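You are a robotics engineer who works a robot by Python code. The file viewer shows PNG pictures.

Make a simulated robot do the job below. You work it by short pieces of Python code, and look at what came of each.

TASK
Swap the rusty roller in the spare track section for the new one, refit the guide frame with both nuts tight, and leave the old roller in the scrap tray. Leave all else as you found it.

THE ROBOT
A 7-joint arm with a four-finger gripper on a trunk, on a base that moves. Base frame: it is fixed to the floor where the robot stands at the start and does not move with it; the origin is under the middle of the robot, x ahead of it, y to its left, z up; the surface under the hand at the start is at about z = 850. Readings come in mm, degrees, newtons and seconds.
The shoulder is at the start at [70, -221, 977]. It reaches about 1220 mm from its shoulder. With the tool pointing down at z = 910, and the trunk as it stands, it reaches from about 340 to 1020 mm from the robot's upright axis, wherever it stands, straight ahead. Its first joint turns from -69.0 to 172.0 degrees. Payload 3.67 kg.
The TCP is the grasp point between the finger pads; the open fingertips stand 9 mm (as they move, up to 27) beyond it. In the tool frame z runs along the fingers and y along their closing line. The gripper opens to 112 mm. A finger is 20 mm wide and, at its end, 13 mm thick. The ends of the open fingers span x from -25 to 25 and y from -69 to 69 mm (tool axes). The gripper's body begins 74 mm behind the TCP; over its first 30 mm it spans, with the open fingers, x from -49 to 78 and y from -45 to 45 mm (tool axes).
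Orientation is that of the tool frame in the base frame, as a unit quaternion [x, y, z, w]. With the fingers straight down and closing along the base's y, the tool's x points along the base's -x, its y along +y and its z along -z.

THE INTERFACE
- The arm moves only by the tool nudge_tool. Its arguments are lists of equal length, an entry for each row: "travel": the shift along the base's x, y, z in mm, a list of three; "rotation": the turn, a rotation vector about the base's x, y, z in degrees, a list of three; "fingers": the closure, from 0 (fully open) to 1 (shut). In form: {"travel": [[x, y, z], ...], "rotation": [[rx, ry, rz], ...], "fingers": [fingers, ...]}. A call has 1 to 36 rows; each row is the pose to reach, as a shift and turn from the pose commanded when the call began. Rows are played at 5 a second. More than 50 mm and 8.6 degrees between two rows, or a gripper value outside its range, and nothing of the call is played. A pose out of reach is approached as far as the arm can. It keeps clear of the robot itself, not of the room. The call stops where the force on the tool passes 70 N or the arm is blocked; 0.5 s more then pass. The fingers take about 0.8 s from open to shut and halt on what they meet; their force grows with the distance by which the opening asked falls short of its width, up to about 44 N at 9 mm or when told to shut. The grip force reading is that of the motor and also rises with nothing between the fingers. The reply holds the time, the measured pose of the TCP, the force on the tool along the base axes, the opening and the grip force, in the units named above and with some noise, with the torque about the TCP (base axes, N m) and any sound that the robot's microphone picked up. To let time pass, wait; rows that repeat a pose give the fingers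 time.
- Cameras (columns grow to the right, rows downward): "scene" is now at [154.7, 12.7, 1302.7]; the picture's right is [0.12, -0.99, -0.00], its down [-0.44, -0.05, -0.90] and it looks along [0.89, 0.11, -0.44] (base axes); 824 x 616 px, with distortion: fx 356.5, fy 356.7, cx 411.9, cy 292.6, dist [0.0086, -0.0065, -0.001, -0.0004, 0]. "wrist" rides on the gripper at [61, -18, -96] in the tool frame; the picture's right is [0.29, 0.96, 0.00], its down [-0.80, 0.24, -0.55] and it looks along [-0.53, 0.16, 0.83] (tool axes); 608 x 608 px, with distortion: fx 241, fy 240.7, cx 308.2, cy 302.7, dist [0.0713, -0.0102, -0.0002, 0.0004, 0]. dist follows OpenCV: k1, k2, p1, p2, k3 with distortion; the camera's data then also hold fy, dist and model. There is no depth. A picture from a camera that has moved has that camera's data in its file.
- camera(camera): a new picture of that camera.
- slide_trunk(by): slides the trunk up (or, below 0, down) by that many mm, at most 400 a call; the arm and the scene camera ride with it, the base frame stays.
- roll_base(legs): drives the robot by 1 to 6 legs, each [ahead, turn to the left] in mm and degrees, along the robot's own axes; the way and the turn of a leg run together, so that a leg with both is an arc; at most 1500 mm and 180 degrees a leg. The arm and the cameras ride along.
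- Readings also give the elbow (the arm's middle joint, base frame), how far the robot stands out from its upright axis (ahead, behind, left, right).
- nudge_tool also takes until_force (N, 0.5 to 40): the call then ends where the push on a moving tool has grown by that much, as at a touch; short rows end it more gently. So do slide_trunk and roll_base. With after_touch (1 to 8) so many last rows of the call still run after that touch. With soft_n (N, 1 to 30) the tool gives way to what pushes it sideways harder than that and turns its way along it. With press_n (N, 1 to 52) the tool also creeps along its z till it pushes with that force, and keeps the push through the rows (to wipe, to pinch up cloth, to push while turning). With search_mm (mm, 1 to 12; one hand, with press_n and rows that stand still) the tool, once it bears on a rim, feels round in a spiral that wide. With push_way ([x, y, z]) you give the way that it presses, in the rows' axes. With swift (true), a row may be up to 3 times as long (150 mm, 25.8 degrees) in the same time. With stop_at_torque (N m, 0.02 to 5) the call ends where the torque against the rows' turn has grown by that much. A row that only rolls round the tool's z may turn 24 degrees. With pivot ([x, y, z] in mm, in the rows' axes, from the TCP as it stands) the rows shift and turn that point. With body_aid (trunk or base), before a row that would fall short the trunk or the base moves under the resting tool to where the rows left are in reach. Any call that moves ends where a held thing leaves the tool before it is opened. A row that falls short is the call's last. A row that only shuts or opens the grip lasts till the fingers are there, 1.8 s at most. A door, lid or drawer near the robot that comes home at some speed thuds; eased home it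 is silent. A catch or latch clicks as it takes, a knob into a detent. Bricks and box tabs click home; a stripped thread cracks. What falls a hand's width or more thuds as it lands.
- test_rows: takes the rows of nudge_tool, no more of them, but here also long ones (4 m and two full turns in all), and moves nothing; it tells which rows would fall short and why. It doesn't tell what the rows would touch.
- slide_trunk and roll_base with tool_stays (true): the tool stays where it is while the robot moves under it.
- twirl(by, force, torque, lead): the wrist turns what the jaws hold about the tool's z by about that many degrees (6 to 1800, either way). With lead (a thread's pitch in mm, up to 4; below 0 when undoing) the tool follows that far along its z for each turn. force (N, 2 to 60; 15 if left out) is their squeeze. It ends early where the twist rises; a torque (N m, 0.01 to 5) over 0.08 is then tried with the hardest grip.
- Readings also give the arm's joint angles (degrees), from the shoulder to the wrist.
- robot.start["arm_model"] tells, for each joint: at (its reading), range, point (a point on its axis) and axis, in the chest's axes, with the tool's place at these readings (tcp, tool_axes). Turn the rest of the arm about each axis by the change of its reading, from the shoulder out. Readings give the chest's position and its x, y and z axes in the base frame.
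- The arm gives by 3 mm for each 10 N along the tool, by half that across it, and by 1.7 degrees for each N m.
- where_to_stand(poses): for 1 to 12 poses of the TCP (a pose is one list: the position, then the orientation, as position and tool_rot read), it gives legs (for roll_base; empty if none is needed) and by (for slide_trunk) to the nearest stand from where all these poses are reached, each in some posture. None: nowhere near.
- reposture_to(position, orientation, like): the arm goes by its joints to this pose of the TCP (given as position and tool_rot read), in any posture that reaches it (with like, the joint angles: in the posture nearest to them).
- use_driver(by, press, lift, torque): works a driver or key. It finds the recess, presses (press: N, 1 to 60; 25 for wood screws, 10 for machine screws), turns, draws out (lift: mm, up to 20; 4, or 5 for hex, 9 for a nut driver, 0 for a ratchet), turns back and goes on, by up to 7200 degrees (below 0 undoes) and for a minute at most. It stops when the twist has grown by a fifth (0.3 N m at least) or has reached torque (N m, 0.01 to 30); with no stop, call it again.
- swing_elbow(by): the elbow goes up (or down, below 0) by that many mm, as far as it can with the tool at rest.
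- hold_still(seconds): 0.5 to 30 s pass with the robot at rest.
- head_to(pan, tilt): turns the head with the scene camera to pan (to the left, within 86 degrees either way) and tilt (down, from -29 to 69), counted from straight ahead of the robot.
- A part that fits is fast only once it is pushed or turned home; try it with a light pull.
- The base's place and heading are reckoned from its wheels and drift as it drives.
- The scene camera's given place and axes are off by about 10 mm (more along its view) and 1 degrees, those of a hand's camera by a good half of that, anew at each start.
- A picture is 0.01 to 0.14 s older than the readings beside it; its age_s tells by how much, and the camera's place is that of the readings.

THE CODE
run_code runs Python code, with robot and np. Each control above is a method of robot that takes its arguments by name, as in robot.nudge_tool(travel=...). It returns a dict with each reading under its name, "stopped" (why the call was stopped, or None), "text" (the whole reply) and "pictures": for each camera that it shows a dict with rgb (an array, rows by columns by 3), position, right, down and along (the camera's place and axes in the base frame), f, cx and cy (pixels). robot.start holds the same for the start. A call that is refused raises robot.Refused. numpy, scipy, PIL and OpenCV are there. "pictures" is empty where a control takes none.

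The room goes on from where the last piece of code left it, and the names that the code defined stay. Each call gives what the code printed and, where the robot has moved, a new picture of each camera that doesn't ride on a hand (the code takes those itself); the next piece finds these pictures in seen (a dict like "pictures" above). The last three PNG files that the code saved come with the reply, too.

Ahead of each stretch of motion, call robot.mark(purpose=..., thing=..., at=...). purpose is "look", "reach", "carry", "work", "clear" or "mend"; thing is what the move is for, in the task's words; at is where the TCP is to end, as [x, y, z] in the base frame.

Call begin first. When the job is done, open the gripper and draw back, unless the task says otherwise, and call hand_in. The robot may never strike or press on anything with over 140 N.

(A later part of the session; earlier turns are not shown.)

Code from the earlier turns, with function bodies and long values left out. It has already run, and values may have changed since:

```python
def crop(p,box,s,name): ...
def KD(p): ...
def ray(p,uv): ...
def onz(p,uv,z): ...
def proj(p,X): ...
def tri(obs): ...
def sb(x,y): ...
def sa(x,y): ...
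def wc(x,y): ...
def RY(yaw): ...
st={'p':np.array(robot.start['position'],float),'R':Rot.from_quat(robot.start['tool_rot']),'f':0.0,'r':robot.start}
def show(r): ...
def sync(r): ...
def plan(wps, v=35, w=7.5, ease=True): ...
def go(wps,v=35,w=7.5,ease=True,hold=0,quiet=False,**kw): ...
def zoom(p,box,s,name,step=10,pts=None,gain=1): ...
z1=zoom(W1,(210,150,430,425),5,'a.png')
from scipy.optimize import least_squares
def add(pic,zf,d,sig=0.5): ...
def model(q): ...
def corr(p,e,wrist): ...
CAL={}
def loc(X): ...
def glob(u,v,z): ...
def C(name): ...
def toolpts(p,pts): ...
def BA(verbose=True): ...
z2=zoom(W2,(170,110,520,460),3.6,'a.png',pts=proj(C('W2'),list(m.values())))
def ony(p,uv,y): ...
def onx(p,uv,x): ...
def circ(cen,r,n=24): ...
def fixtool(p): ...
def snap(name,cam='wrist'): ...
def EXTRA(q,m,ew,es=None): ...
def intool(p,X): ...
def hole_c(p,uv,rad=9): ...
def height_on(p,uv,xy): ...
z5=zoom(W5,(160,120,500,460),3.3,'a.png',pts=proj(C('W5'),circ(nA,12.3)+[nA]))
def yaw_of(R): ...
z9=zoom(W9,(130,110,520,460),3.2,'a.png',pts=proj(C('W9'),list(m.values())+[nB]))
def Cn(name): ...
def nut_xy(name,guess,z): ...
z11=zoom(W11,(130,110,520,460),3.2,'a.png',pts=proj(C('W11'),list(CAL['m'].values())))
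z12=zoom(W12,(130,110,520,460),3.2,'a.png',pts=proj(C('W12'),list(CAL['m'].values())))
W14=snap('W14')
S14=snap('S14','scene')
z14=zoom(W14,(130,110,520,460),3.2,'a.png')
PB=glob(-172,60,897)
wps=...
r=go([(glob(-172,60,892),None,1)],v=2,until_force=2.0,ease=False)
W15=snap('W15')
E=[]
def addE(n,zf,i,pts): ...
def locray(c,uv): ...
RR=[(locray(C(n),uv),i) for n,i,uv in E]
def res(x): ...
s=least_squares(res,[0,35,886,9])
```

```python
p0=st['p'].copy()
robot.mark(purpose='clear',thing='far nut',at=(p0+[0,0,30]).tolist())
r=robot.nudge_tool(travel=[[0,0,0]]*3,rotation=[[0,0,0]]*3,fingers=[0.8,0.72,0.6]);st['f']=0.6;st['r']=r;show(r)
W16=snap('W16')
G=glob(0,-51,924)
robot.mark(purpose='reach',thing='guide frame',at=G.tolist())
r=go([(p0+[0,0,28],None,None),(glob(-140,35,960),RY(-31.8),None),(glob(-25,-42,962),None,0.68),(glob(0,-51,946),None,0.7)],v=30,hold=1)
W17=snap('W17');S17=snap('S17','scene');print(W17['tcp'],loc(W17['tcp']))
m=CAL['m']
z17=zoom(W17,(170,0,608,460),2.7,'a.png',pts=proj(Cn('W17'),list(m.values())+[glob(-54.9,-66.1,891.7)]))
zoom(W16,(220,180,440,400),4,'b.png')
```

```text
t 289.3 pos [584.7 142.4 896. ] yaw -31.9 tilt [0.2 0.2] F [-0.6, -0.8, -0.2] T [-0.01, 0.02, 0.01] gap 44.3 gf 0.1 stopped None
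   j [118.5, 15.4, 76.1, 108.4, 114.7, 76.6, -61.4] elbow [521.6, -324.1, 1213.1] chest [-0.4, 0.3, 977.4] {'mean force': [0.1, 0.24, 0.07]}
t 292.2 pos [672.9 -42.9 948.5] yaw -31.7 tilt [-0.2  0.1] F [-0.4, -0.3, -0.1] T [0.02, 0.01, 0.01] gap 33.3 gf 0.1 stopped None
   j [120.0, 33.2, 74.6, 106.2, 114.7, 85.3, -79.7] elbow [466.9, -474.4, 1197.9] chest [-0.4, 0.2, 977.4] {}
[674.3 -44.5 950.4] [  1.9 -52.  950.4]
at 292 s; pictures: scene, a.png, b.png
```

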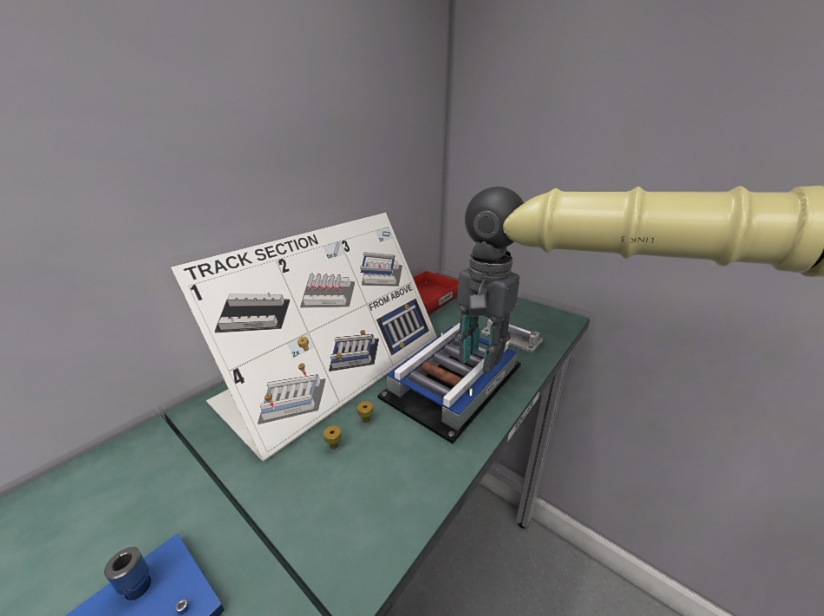

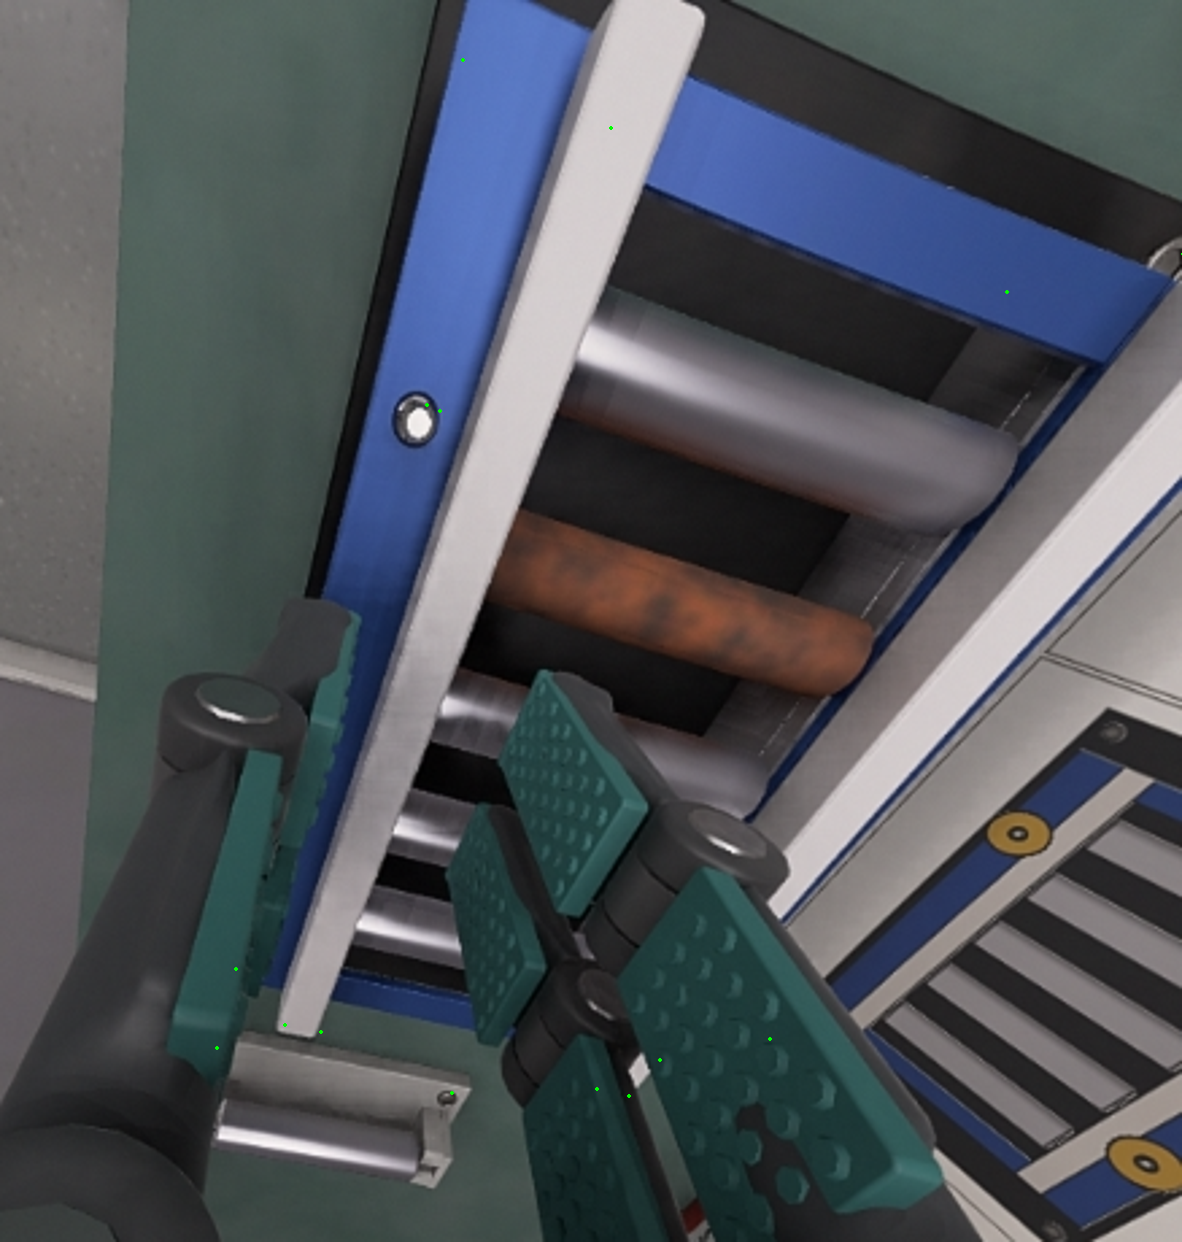

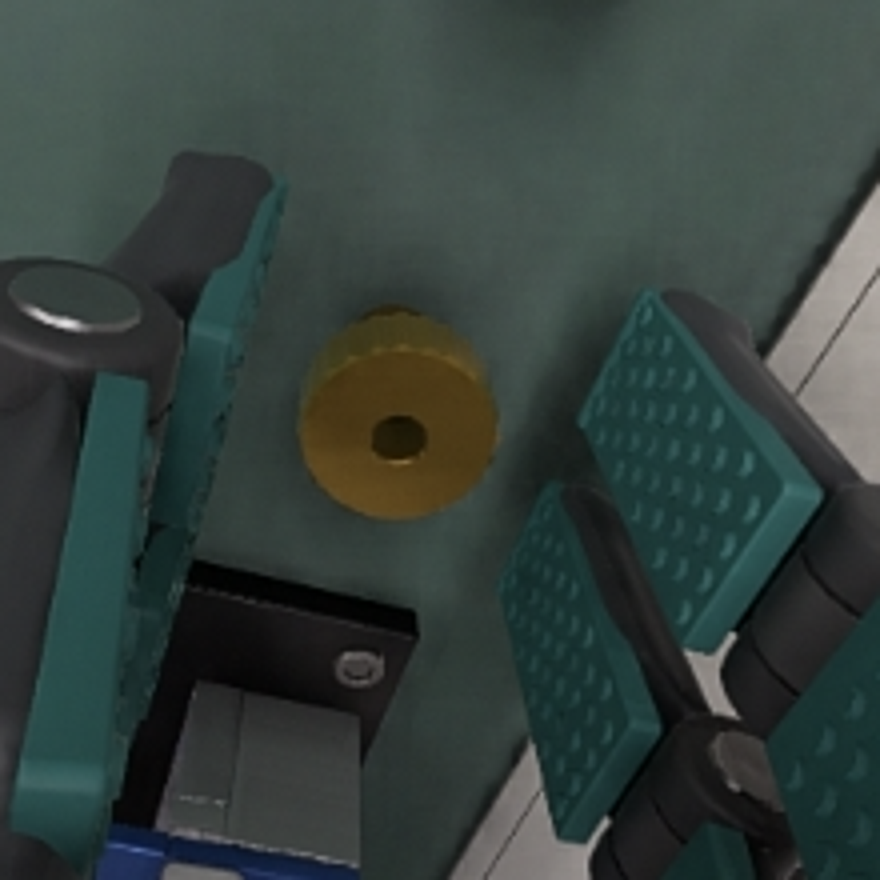

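```python
r=go([(glob(0,-51,924.5),None,0.76)],v=8,until_force=6)
W18=snap('W18');print(loc(W18['tcp']))
if not r['stopped']:
    r=robot.nudge_tool(travel=[[0,0,0]]*4,rotation=[[0,0,0]]*4,fingers=[0.88,1,1,1]);st['f']=1;st['r']=r;show(r)
W19=snap('W19');S19=snap('S19','scene');print(loc(W19['tcp']))
z19=zoom(W19,(170,0,608,460),2.7,'a.png',pts=proj(Cn('W19'),list(m.values())+[glob(-54.9,-66.1,891.7)]))
zoom(S19,(420,300,540,420),8,'b.png')
```

```text
t 293.7 pos [672.8 -42.6 924.8] yaw -31.7 tilt [-0.2  0.1] F [0.6, -0.4, 0.1] T [-0.02, 0.03, 0.02] gap 26.2 gf 0.1 stopped None
   j [118.8, 33.3, 73.7, 107.2, 113.2, 83.6, -79.1] elbow [473.3, -475.1, 1186.9] chest [-0.5, 0.1, 977.4] {}
[  0.5 -48.9 926.1]
t 294.8 pos [672.7 -42.7 924.4] yaw -31.7 tilt [-0.4 -0. ] F [-1.9, -2.3, 0.1] T [-0.13, -0.2, -0.09] gap 11.9 gf 43.9 stopped None
   j [118.8, 33.3, 73.6, 107.2, 113.3, 83.6, -79.1] elbow [474.2, -477.4, 1184.9] chest [-0.4, 0.1, 977.4] {'mean force': [-0.86, -0.8, 0.42]}
[  0.5 -49.1 925.8]
at 295 s; pictures: scene, a.png, b.png
```

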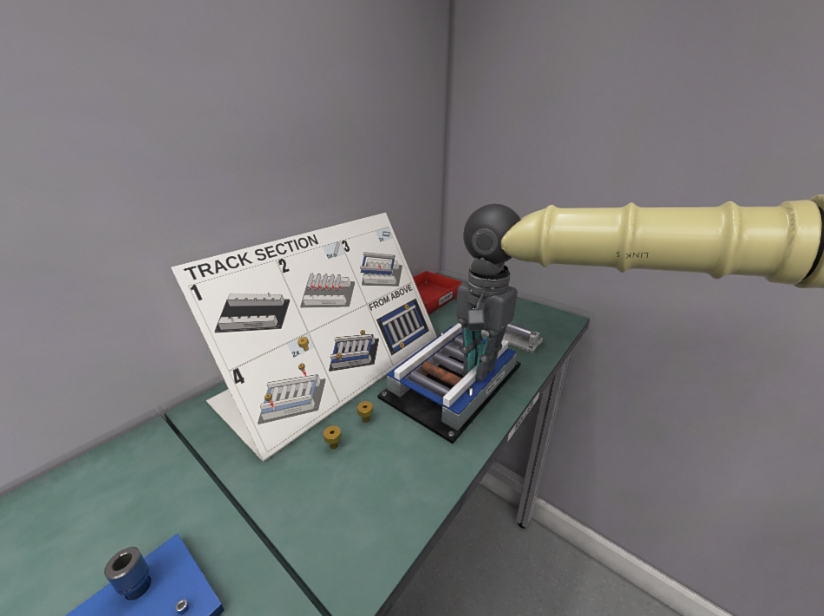

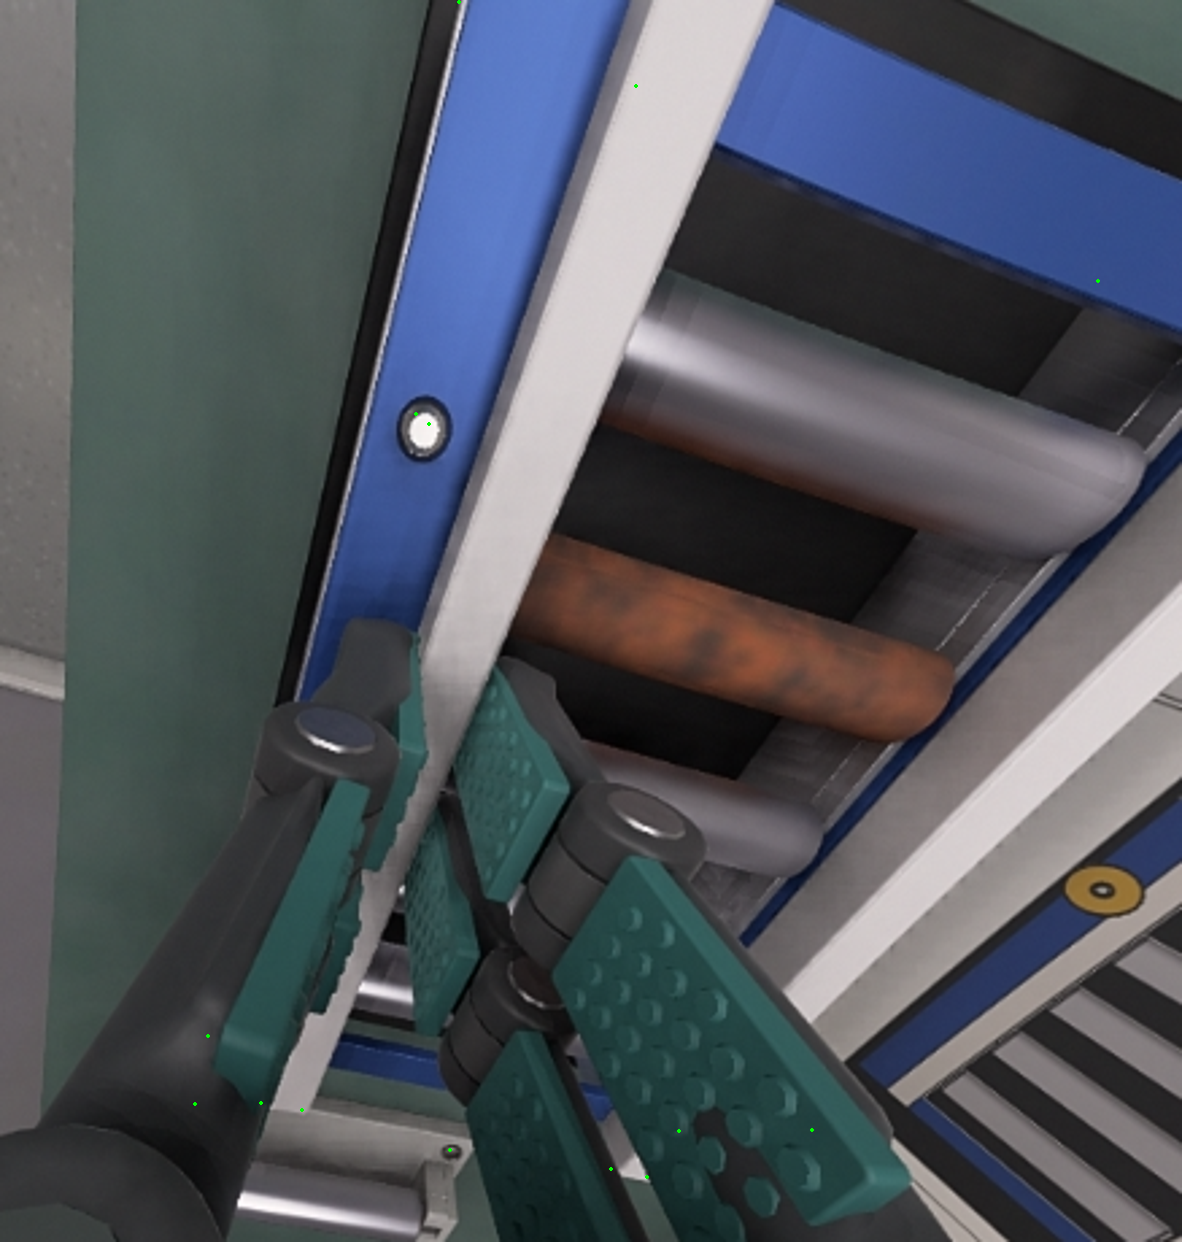

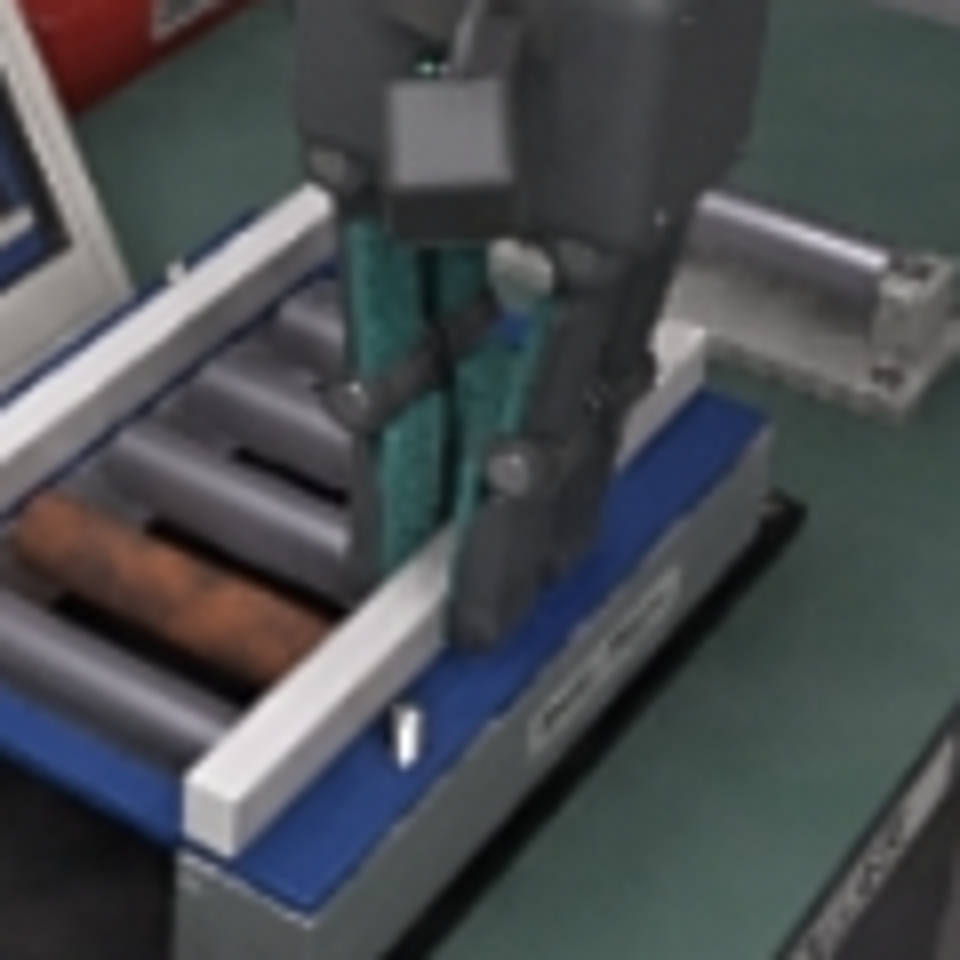

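```python
PF=glob(-250,-95,884)
robot.mark(purpose='carry',thing='guide frame',at=PF.tolist())
r=go([(glob(0,-51,952),None,1)],v=6,until_force=15,hold=0)
W20=snap('W20');S20=snap('S20','scene');print(loc(W20['tcp']))
z20=zoom(W20,(170,0,608,460),2.7,'a.png')
zoom(S20,(370,290,540,440),6,'b.png')
```

```text
t 296.5 pos [673.7 -41.5 952.2] yaw -31.8 tilt [-0.5 -0.1] F [0.7, 1.1, -2.2] T [-0.13, 0.13, -0.01] gap 11.9 gf 44.0 stopped None
   j [120.3, 33.0, 74.6, 105.9, 115.1, 85.5, -79.8] elbow [470.4, -474.8, 1196.6] chest [-0.3, 0.1, 977.4] {}
[ -0.8 -50.7 953.5]
at 296 s; pictures: scene, a.png, b.png
```

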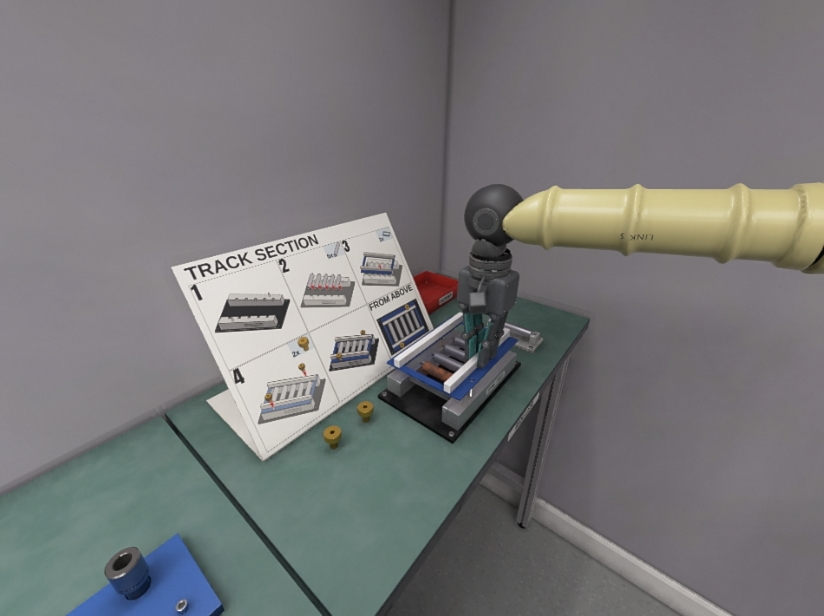

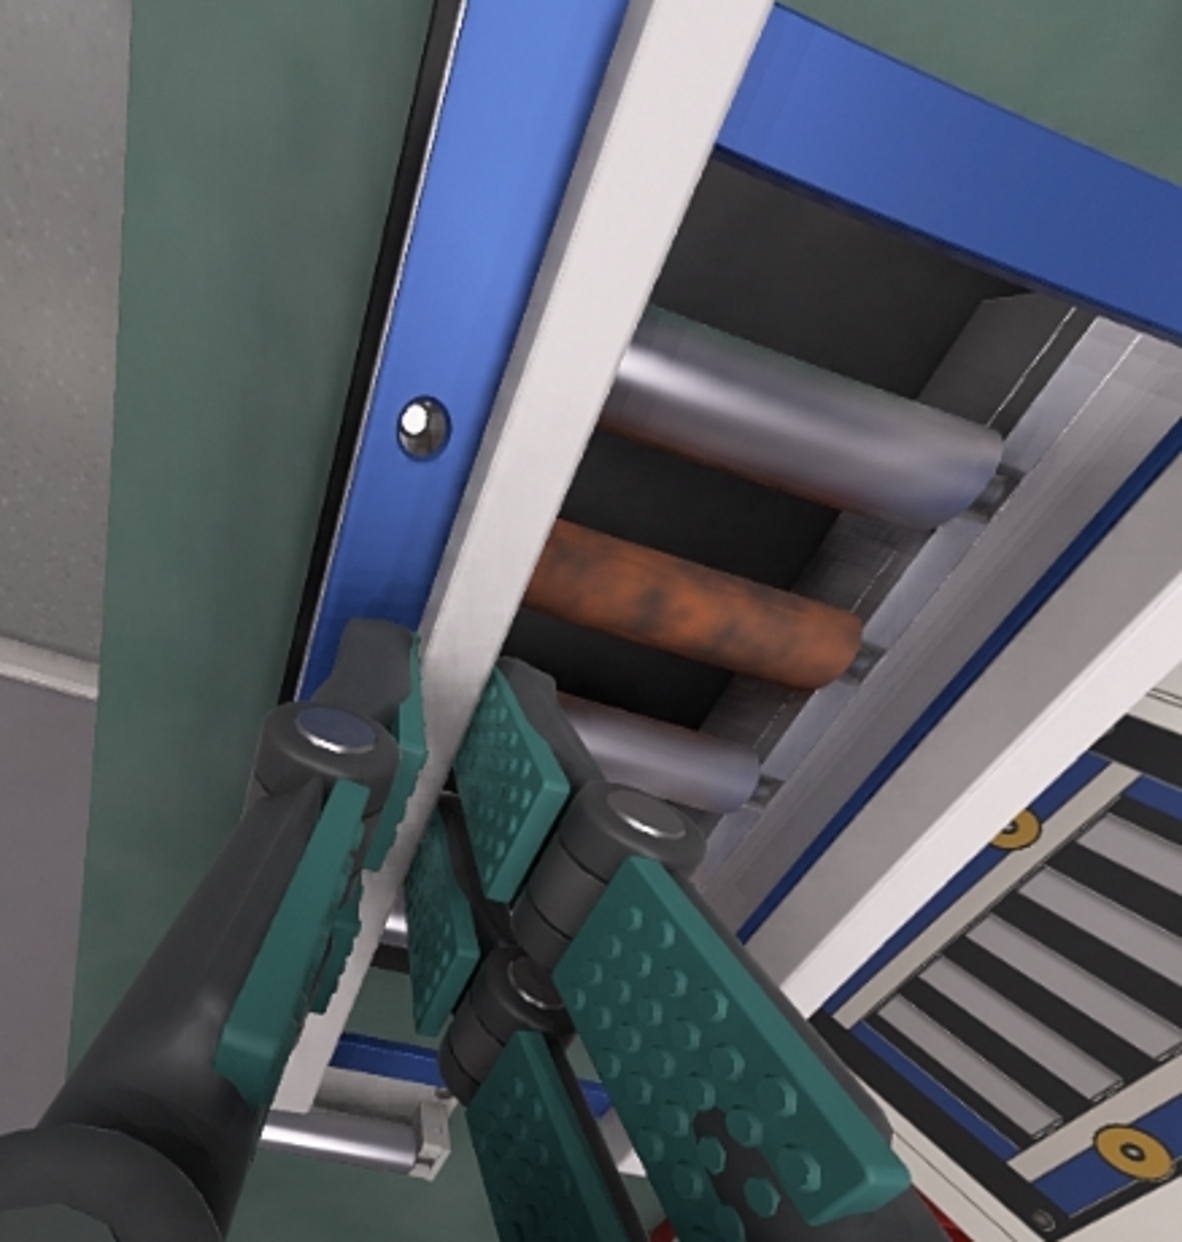

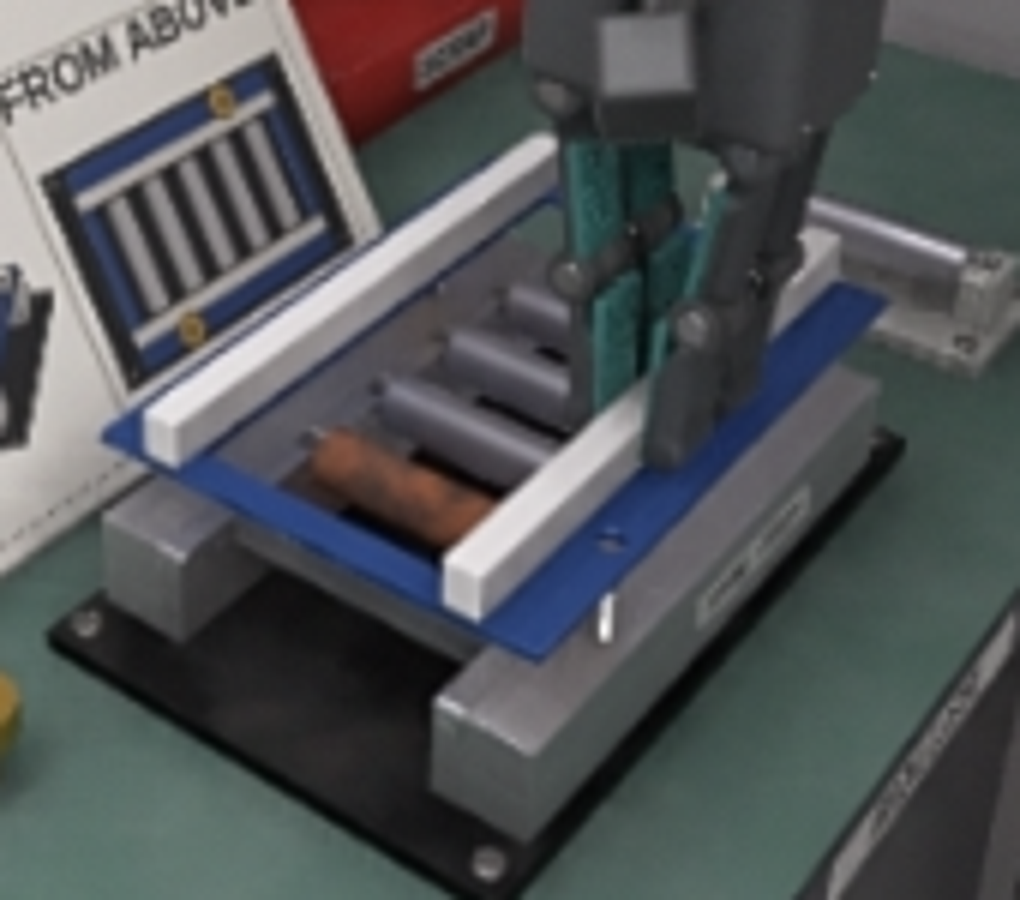

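```python
wps=[(glob(-25,-55,964),None,1),(glob(-200,-90,962),None,1),(glob(-250,-95,935),None,1),(glob(-250,-95,895),None,1)]
t=robot.test_rows(**plan(wps,v=26)[0])['text'];print(t)
if 'every row' in t:
    r=go(wps,v=26)
    r=go([(glob(-250,-95,879),None,1)],v=2.5,until_force=4.0,ease=False)
    W21=snap('W21');S21=snap('S21','scene');print(loc(W21['tcp']))
    z21=zoom(W21,(170,0,608,460),2.7,'a.png')
```

```text
every row is in reach
t 299.5 pos [440.2  51.7 893. ] yaw -31.8 tilt [-0.5  0. ] F [0.0, -0.3, -2.9] T [-0.1, 0.07, -0.01] gap 11.9 gf 44.0 stopped None
   j [124.2, 25.2, 77.0, 131.1, 116.2, 72.6, -50.1] elbow [477.5, -412.0, 1243.9] chest [-0.5, -0.0, 977.5] {}
t: 301.3
position: [439.2, 52.1, 884.9]
tool_rot: [0.274, 0.962, 0.001, -0.003]
force: [0.1, 0.4, -2.1]
wrist_torque: [-0.11, 0.07, 0.02]
finger_gap: 11.9
grasp_force: 43.8
joint angles: [123.9, 25.0, 76.5, 131.7, 115.1, 71.7, -49.3]
elbow: [477.2, -411.3, 1241.3]
joints allow a turn about the tool's z of: [260.0, -130.0]
trunk travel left (down, up): [-425.0, 415.0]
robot x, y, heading: [-1.1, -1.7, 0.3]
stands out: [569.0, 280.0, 300.0, 492.0]
chest position: [-0.3, 0.2, 977.4]
chest axes: [[1.0, 0.0, -0.0003], [0.0, 1.0, 0.0003], [0.0003, -0.0003, 1.0]]
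head pan, tilt: [7.1, 26.3]
stopped in row 7: the force on the tool changed by as much as was asked; the commanded pose now lies on the row's line, as far along as the tool got
t 301.3 pos [439.2  52.1 884.9] yaw -31.8 tilt [-0.3  0.2] F [0.1, 0.4, -2.1] T [-0.11, 0.07, 0.02] gap 11.9 gf 43.8 stopped stopped in row 7: the force on the tool changed by as much as was asked; the commanded pose now lies on the row's line, as far along as the tool got
   j [123.9, 25.0, 76.5, 131.7, 115.1, 71.7, -49.3] elbow [477.2, -411.3, 1241.3] chest [-0.3, 0.2, 977.4] {}
[-248.6  -94.1  885.1]
at 301 s; pictures: scene, a.png
```

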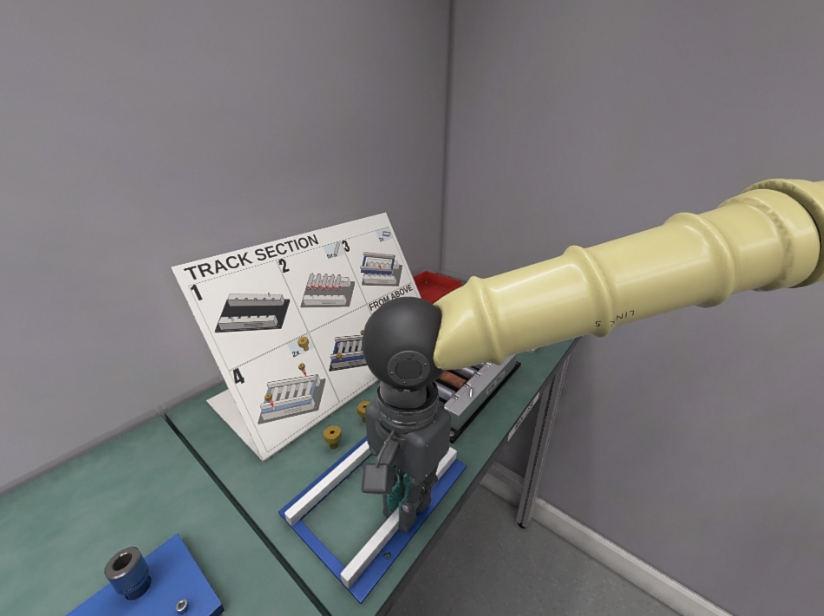

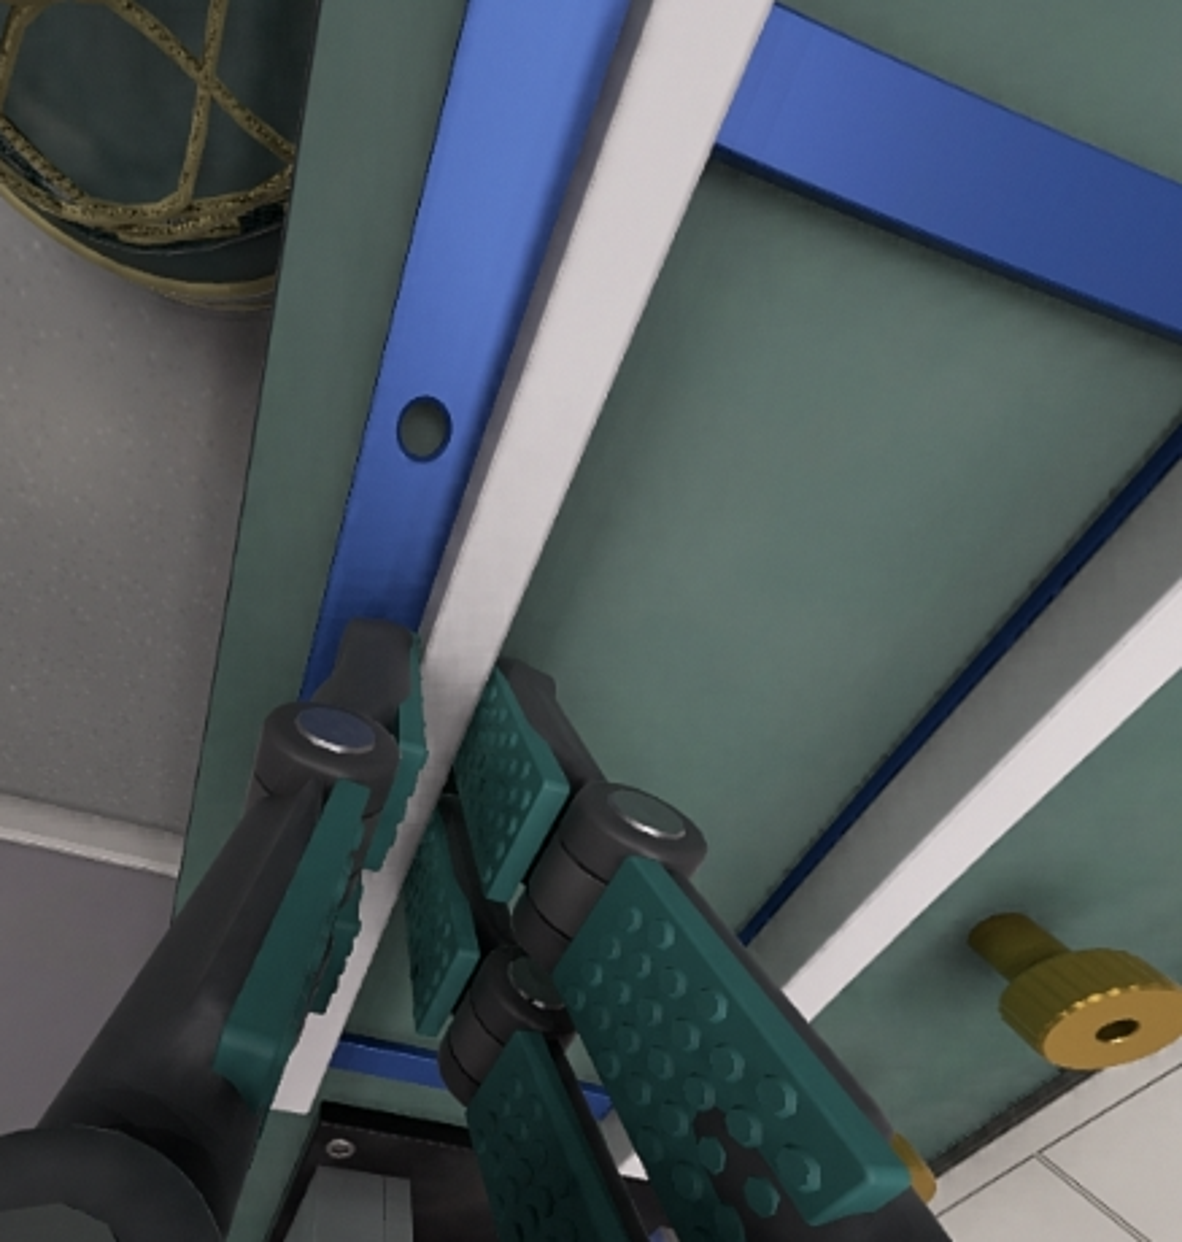

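```python
st['p']=glob(-249.3,-94.7,885);st['R']=RY(-31.8)
r=robot.nudge_tool(travel=[[0,0,-1.2]]*4,rotation=[[0,0,0]]*4,fingers=[1,1,0.88,0.72]);st['f']=0.72;st['r']=r;show(r);st['p']=st['p']+[0,0,-1.2]
robot.mark(purpose='clear',thing='guide frame',at=glob(-249,-95,915).tolist())
W22=snap('W22');print(loc(W22['tcp']))
robot.mark(purpose='reach',thing='rusty roller',at=glob(-36,0,904).tolist())
wps=[(glob(-249.3,-94.7,910),None,None),(glob(-205,-75,955),RY(-48),0.6),(glob(-70,-12,965),RY(-108),0.5),(glob(-36,0,950),RY(-121.8),0.5)]
r=go(wps,v=30,w=7.5,hold=2)
W23=snap('W23');S23=snap('S23','scene');print(loc(W23['tcp']))
z23=zoom(W23,(100,0,560,460),2.7,'a.png',pts=proj(Cn('W23'),[glob(.4+36.3*i,v,885) for i in (-2,-1,0,1) for v in (-44,44)]+[glob(-54.9,-66.1,906),glob(54.4,66.1,906)]))
zoom(W22,(170,0,608,460),2,'b.png')
```

```text
t 302.5 pos [439.5  50.8 882.7] yaw -31.8 tilt [-0.3 -0.2] F [-0.9, 0.2, -0.1] T [0.01, 0.03, -0.03] gap 31.3 gf 0.1 stopped None
   j [123.9, 24.8, 76.3, 131.6, 115.1, 71.9, -49.4] elbow [479.6, -407.4, 1241.5] chest [-0.4, -0.1, 977.4] {'mean force': [0.02, -0.13, -0.2]}
[-249.3  -94.2  885.4]
t 305.8 pos [671.2  20.6 949.7] yaw -122.0 tilt [-0.3  0.3] F [-0.3, 0.4, -0.3] T [-0.01, -0.03, -0.01] gap 55.3 gf 0.1 stopped None
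   j [131.7, 22.4, 60.1, 103.5, 126.5, 72.9, 7.0] elbow [448.9, -389.4, 1293.1] chest [-0.6, 0.2, 977.5] {'mean force': [0.47, -0.41, 0.06]}
[-35.6   2.  949.7]
at 306 s; pictures: scene, a.png, b.png
```

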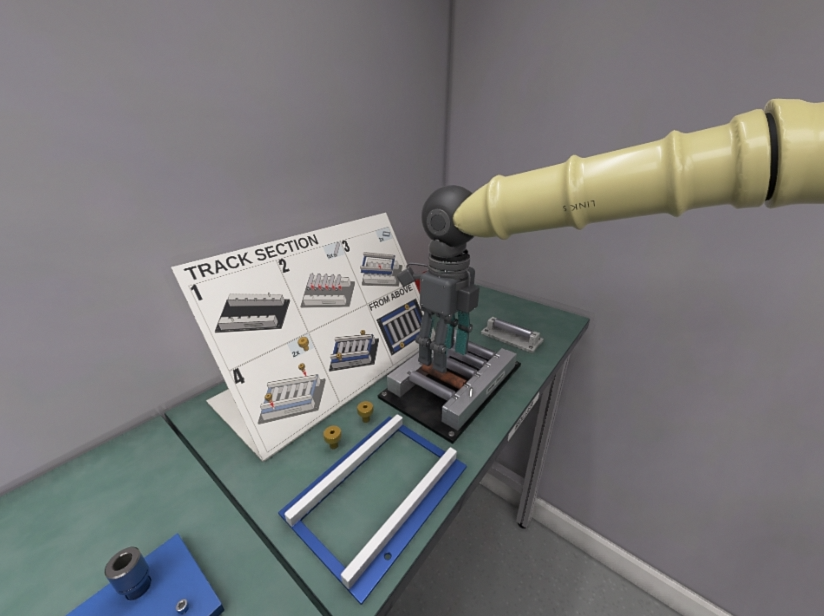

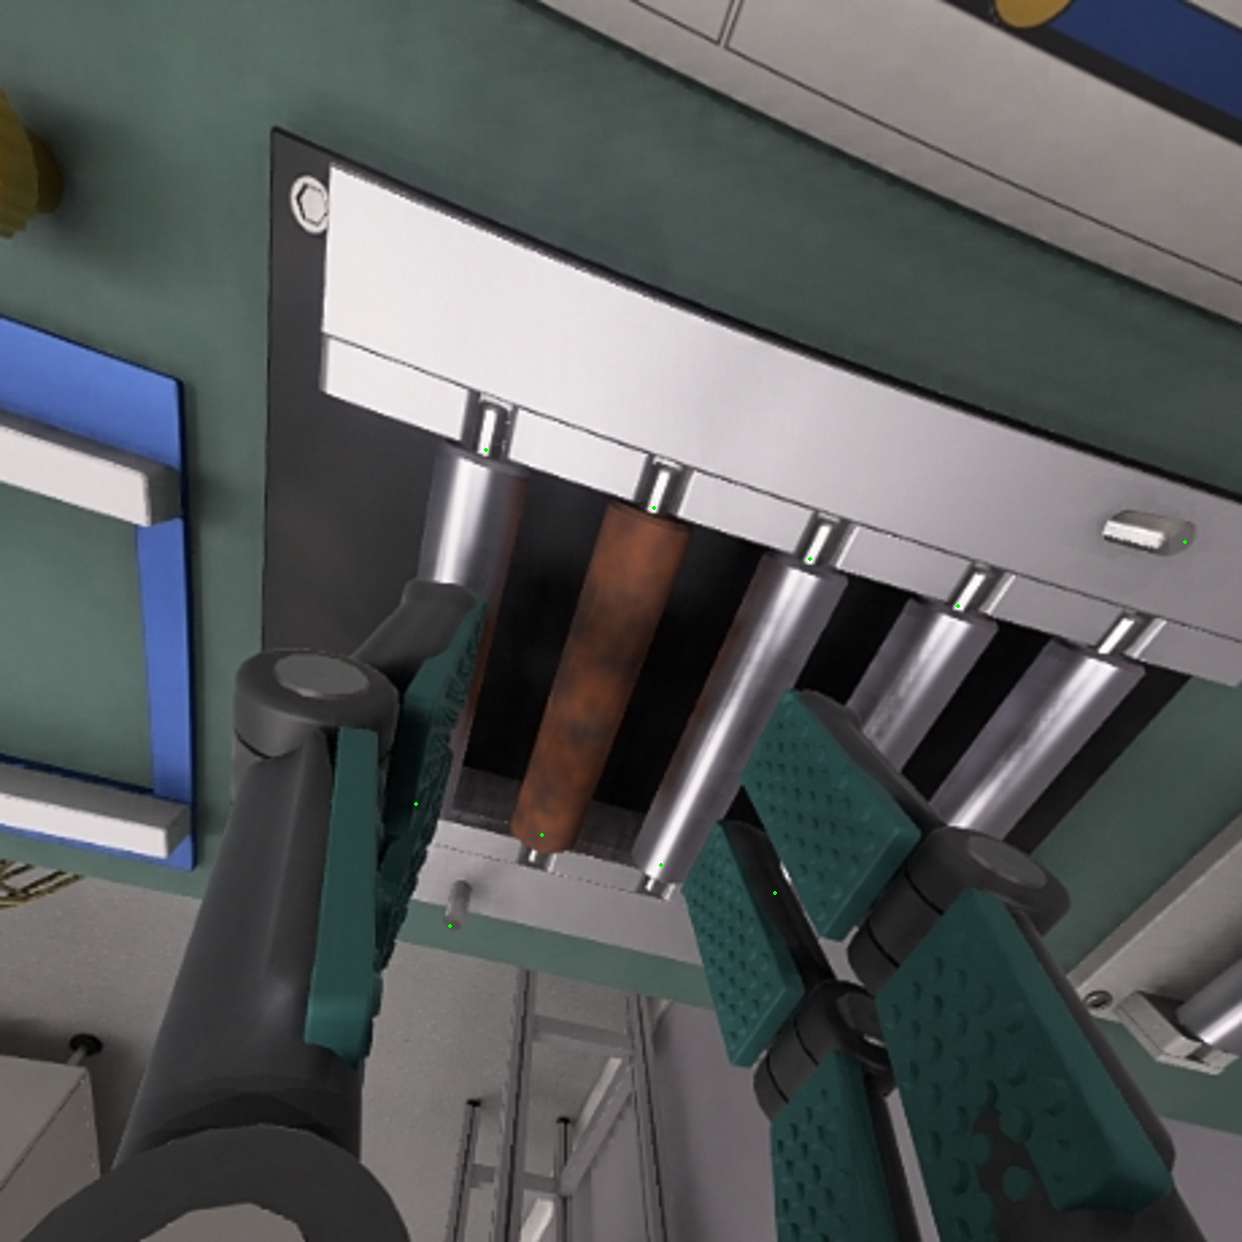

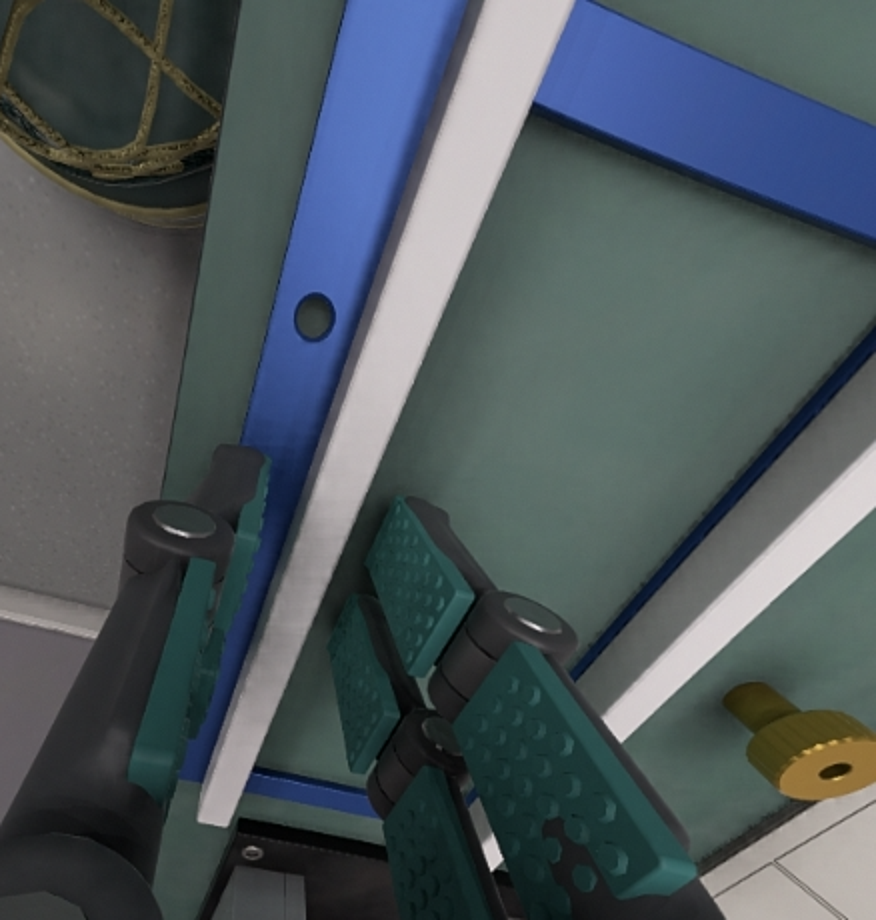

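```python
zA=zoom(W23,(255,135,425,235),7,'a.png')
zB=zoom(W23,(250,275,370,355),10,'b.png',gain=1.3)
zC=zoom(S23,(380,335,525,435),8,'c.png',gain=1.2)
```

```text
at 306 s; pictures: a.png, b.png, c.png
```

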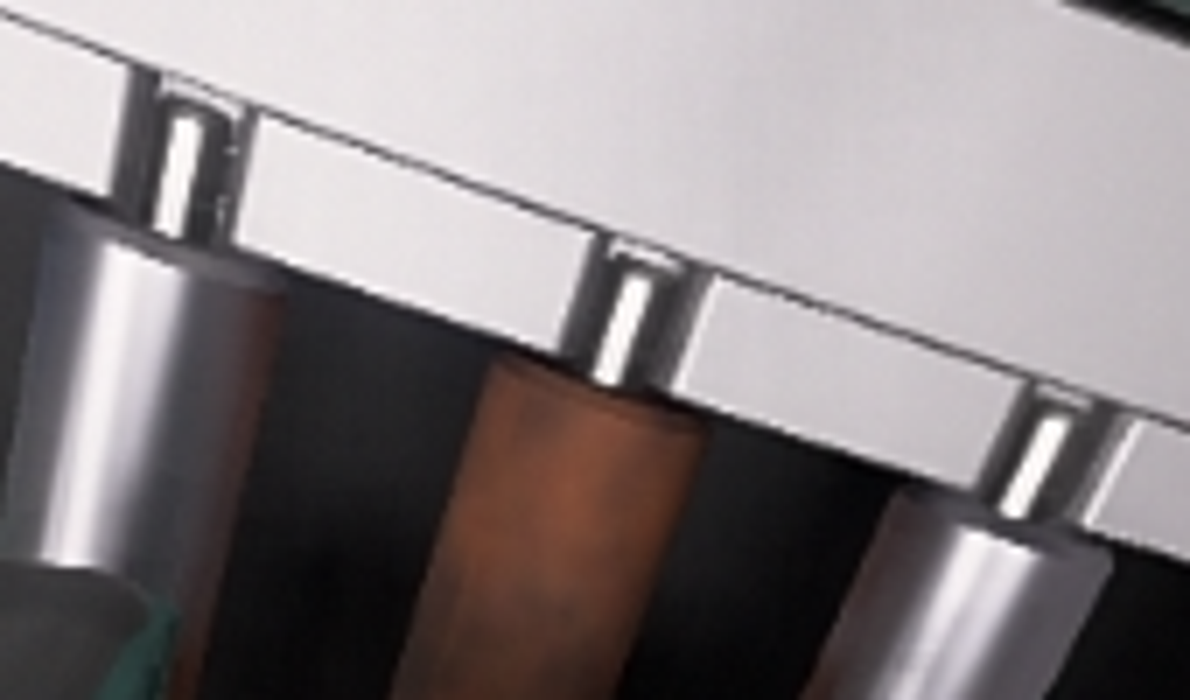

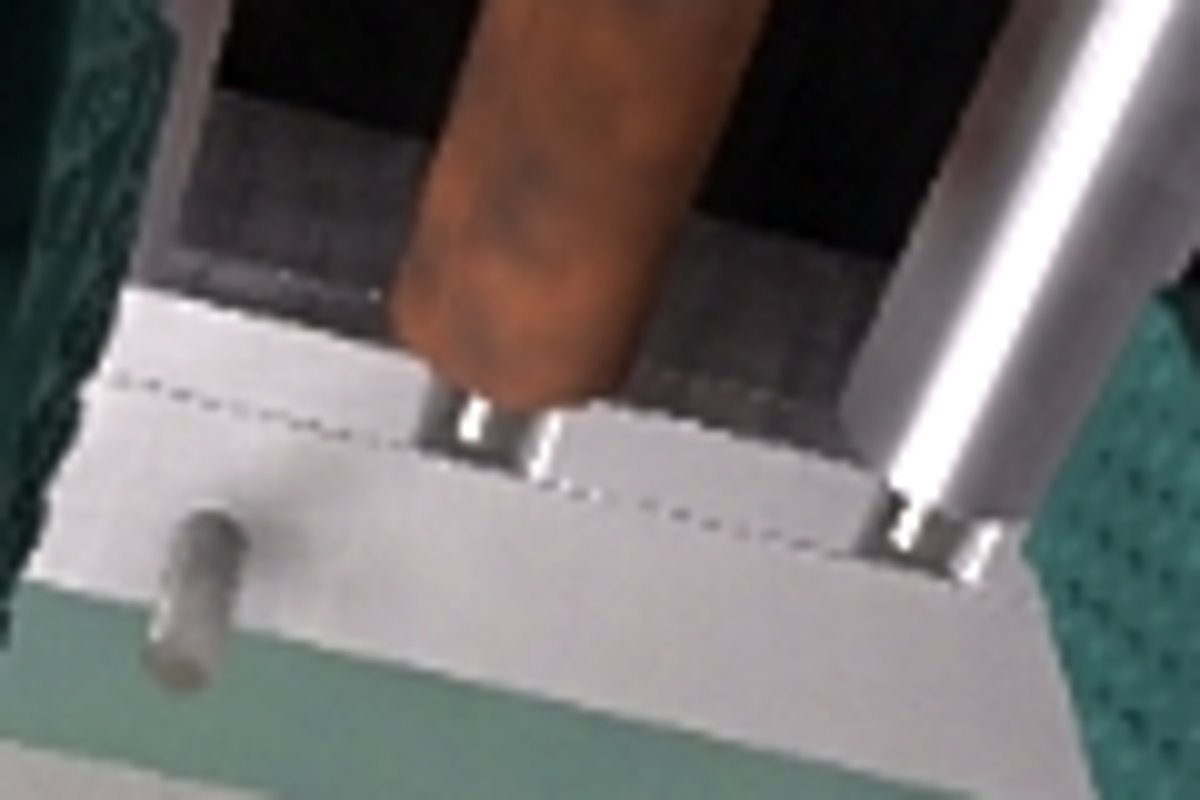

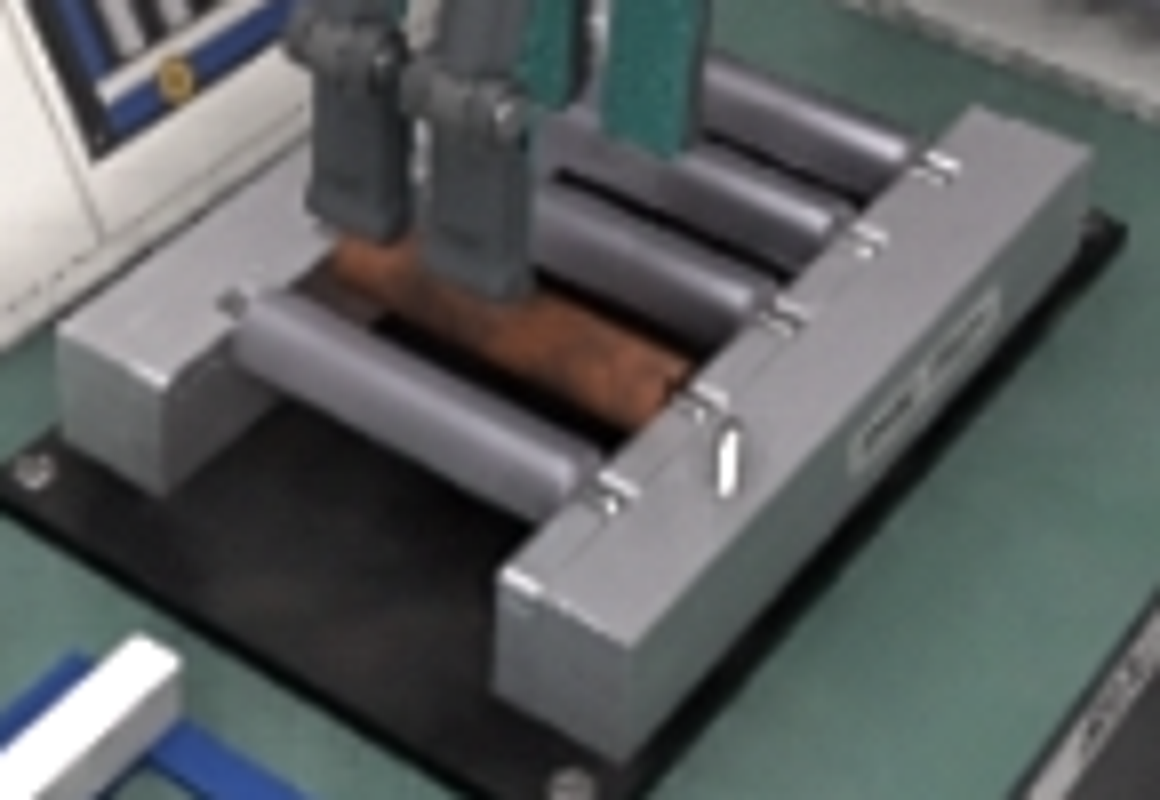

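```python
c=Cn('W23')
for n,uv,z in [('slot corner',zA(595,232),890),('slot corner',zA(720,272),890),('slot in',zA(558,350),890),('slot in',zA(682,397),890),('slot R',zB(418,448),890),('slot R',zB(548,483),890),('slot R in',zB(432,360),890),('block',z23(331,163),890),('block',z23(322,390),890),('scL',z23(311,204),860.2),('stud',zB(207,535),890),('stud',z23(1120,530),890)]:
    print(n,loc(onz(c,uv,z)))
def fit_cyl(c,edges,r=None,z=None):
    # two pairs of silhouette points -> axis (local frame): returns u at v=0, slope du/dv, z
    RR=[locray(c,uv) for uv in edges]
    def res(x):
        a=np.array([x[0],0,x[2]]);t=np.array([x[1],1,0]);out=[]
        for o,d in RR:
            nn=np.cross(d,t);nn/=np.linalg.norm(nn);out.append(abs((a-o)@nn)-r)
        if z is not None: out.append((x[2]-z)*3)
        return out
    o,d=RR[0];o2,d2=RR[-1];zz=z or 885
    u0=((o+d*(zz-o[2])/d[2])[0]+(o2+d2*(zz-o2[2])/d2[2])[0])/2
    s=least_squares(res,[u0,0,zz]);return s.x,s.fun
print(fit_cyl(c,[zA(490,370),zB(400,290),zA(711,432),zB(628,380)],9.2,885))
r=go([(glob(-36,0.3,926),RY(-121.8),0.79)],v=10,hold=1)
W24=snap('W24');print(loc(W24['tcp']))
z24=zoom(W24,(200,80,480,400),4,'a.png',pts=proj(Cn('W24'),[glob(.4+36.3*i,v,885) for i in (-2,-1,0,1) for v in (-44,44)]))
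```

```text
slot corner [-41.3  53.  890. ]
slot corner [-31.2  53.2 890. ]
slot in [-41.2  44.9 890. ]
slot in [-30.6  44.5 890. ]
slot R [-40.7 -52.2 890. ]
slot R [-30.2 -52.5 890. ]
slot R in [-41.8 -43.8 890. ]
block [-103.6   74.7  890. ]
block [-103.    44.6  890. ]
scL [-115.8   70.9  860.2]
stud [-54.5 -65.4 890. ]
stud [ 54.5  65.6 890. ]
(array([-35.8,  -0. , 885. ]), array([0.2, 0.2, 0.2, 0.2, 0. ]))
t 306.9 pos [670.5  20.5 927.6] yaw -122.0 tilt [-0.3  0.3] F [0.6, -0.5, -0.2] T [0.0, -0.01, -0.01] gap 23.8 gf 0.1 stopped None
   j [130.5, 22.3, 59.2, 104.5, 125.1, 71.0, 7.7] elbow [456.7, -386.7, 1284.1] chest [-0.4, 0.4, 977.4] {}
[-36.2   1.6 926.7]
at 307 s; pictures: scene, a.png
```

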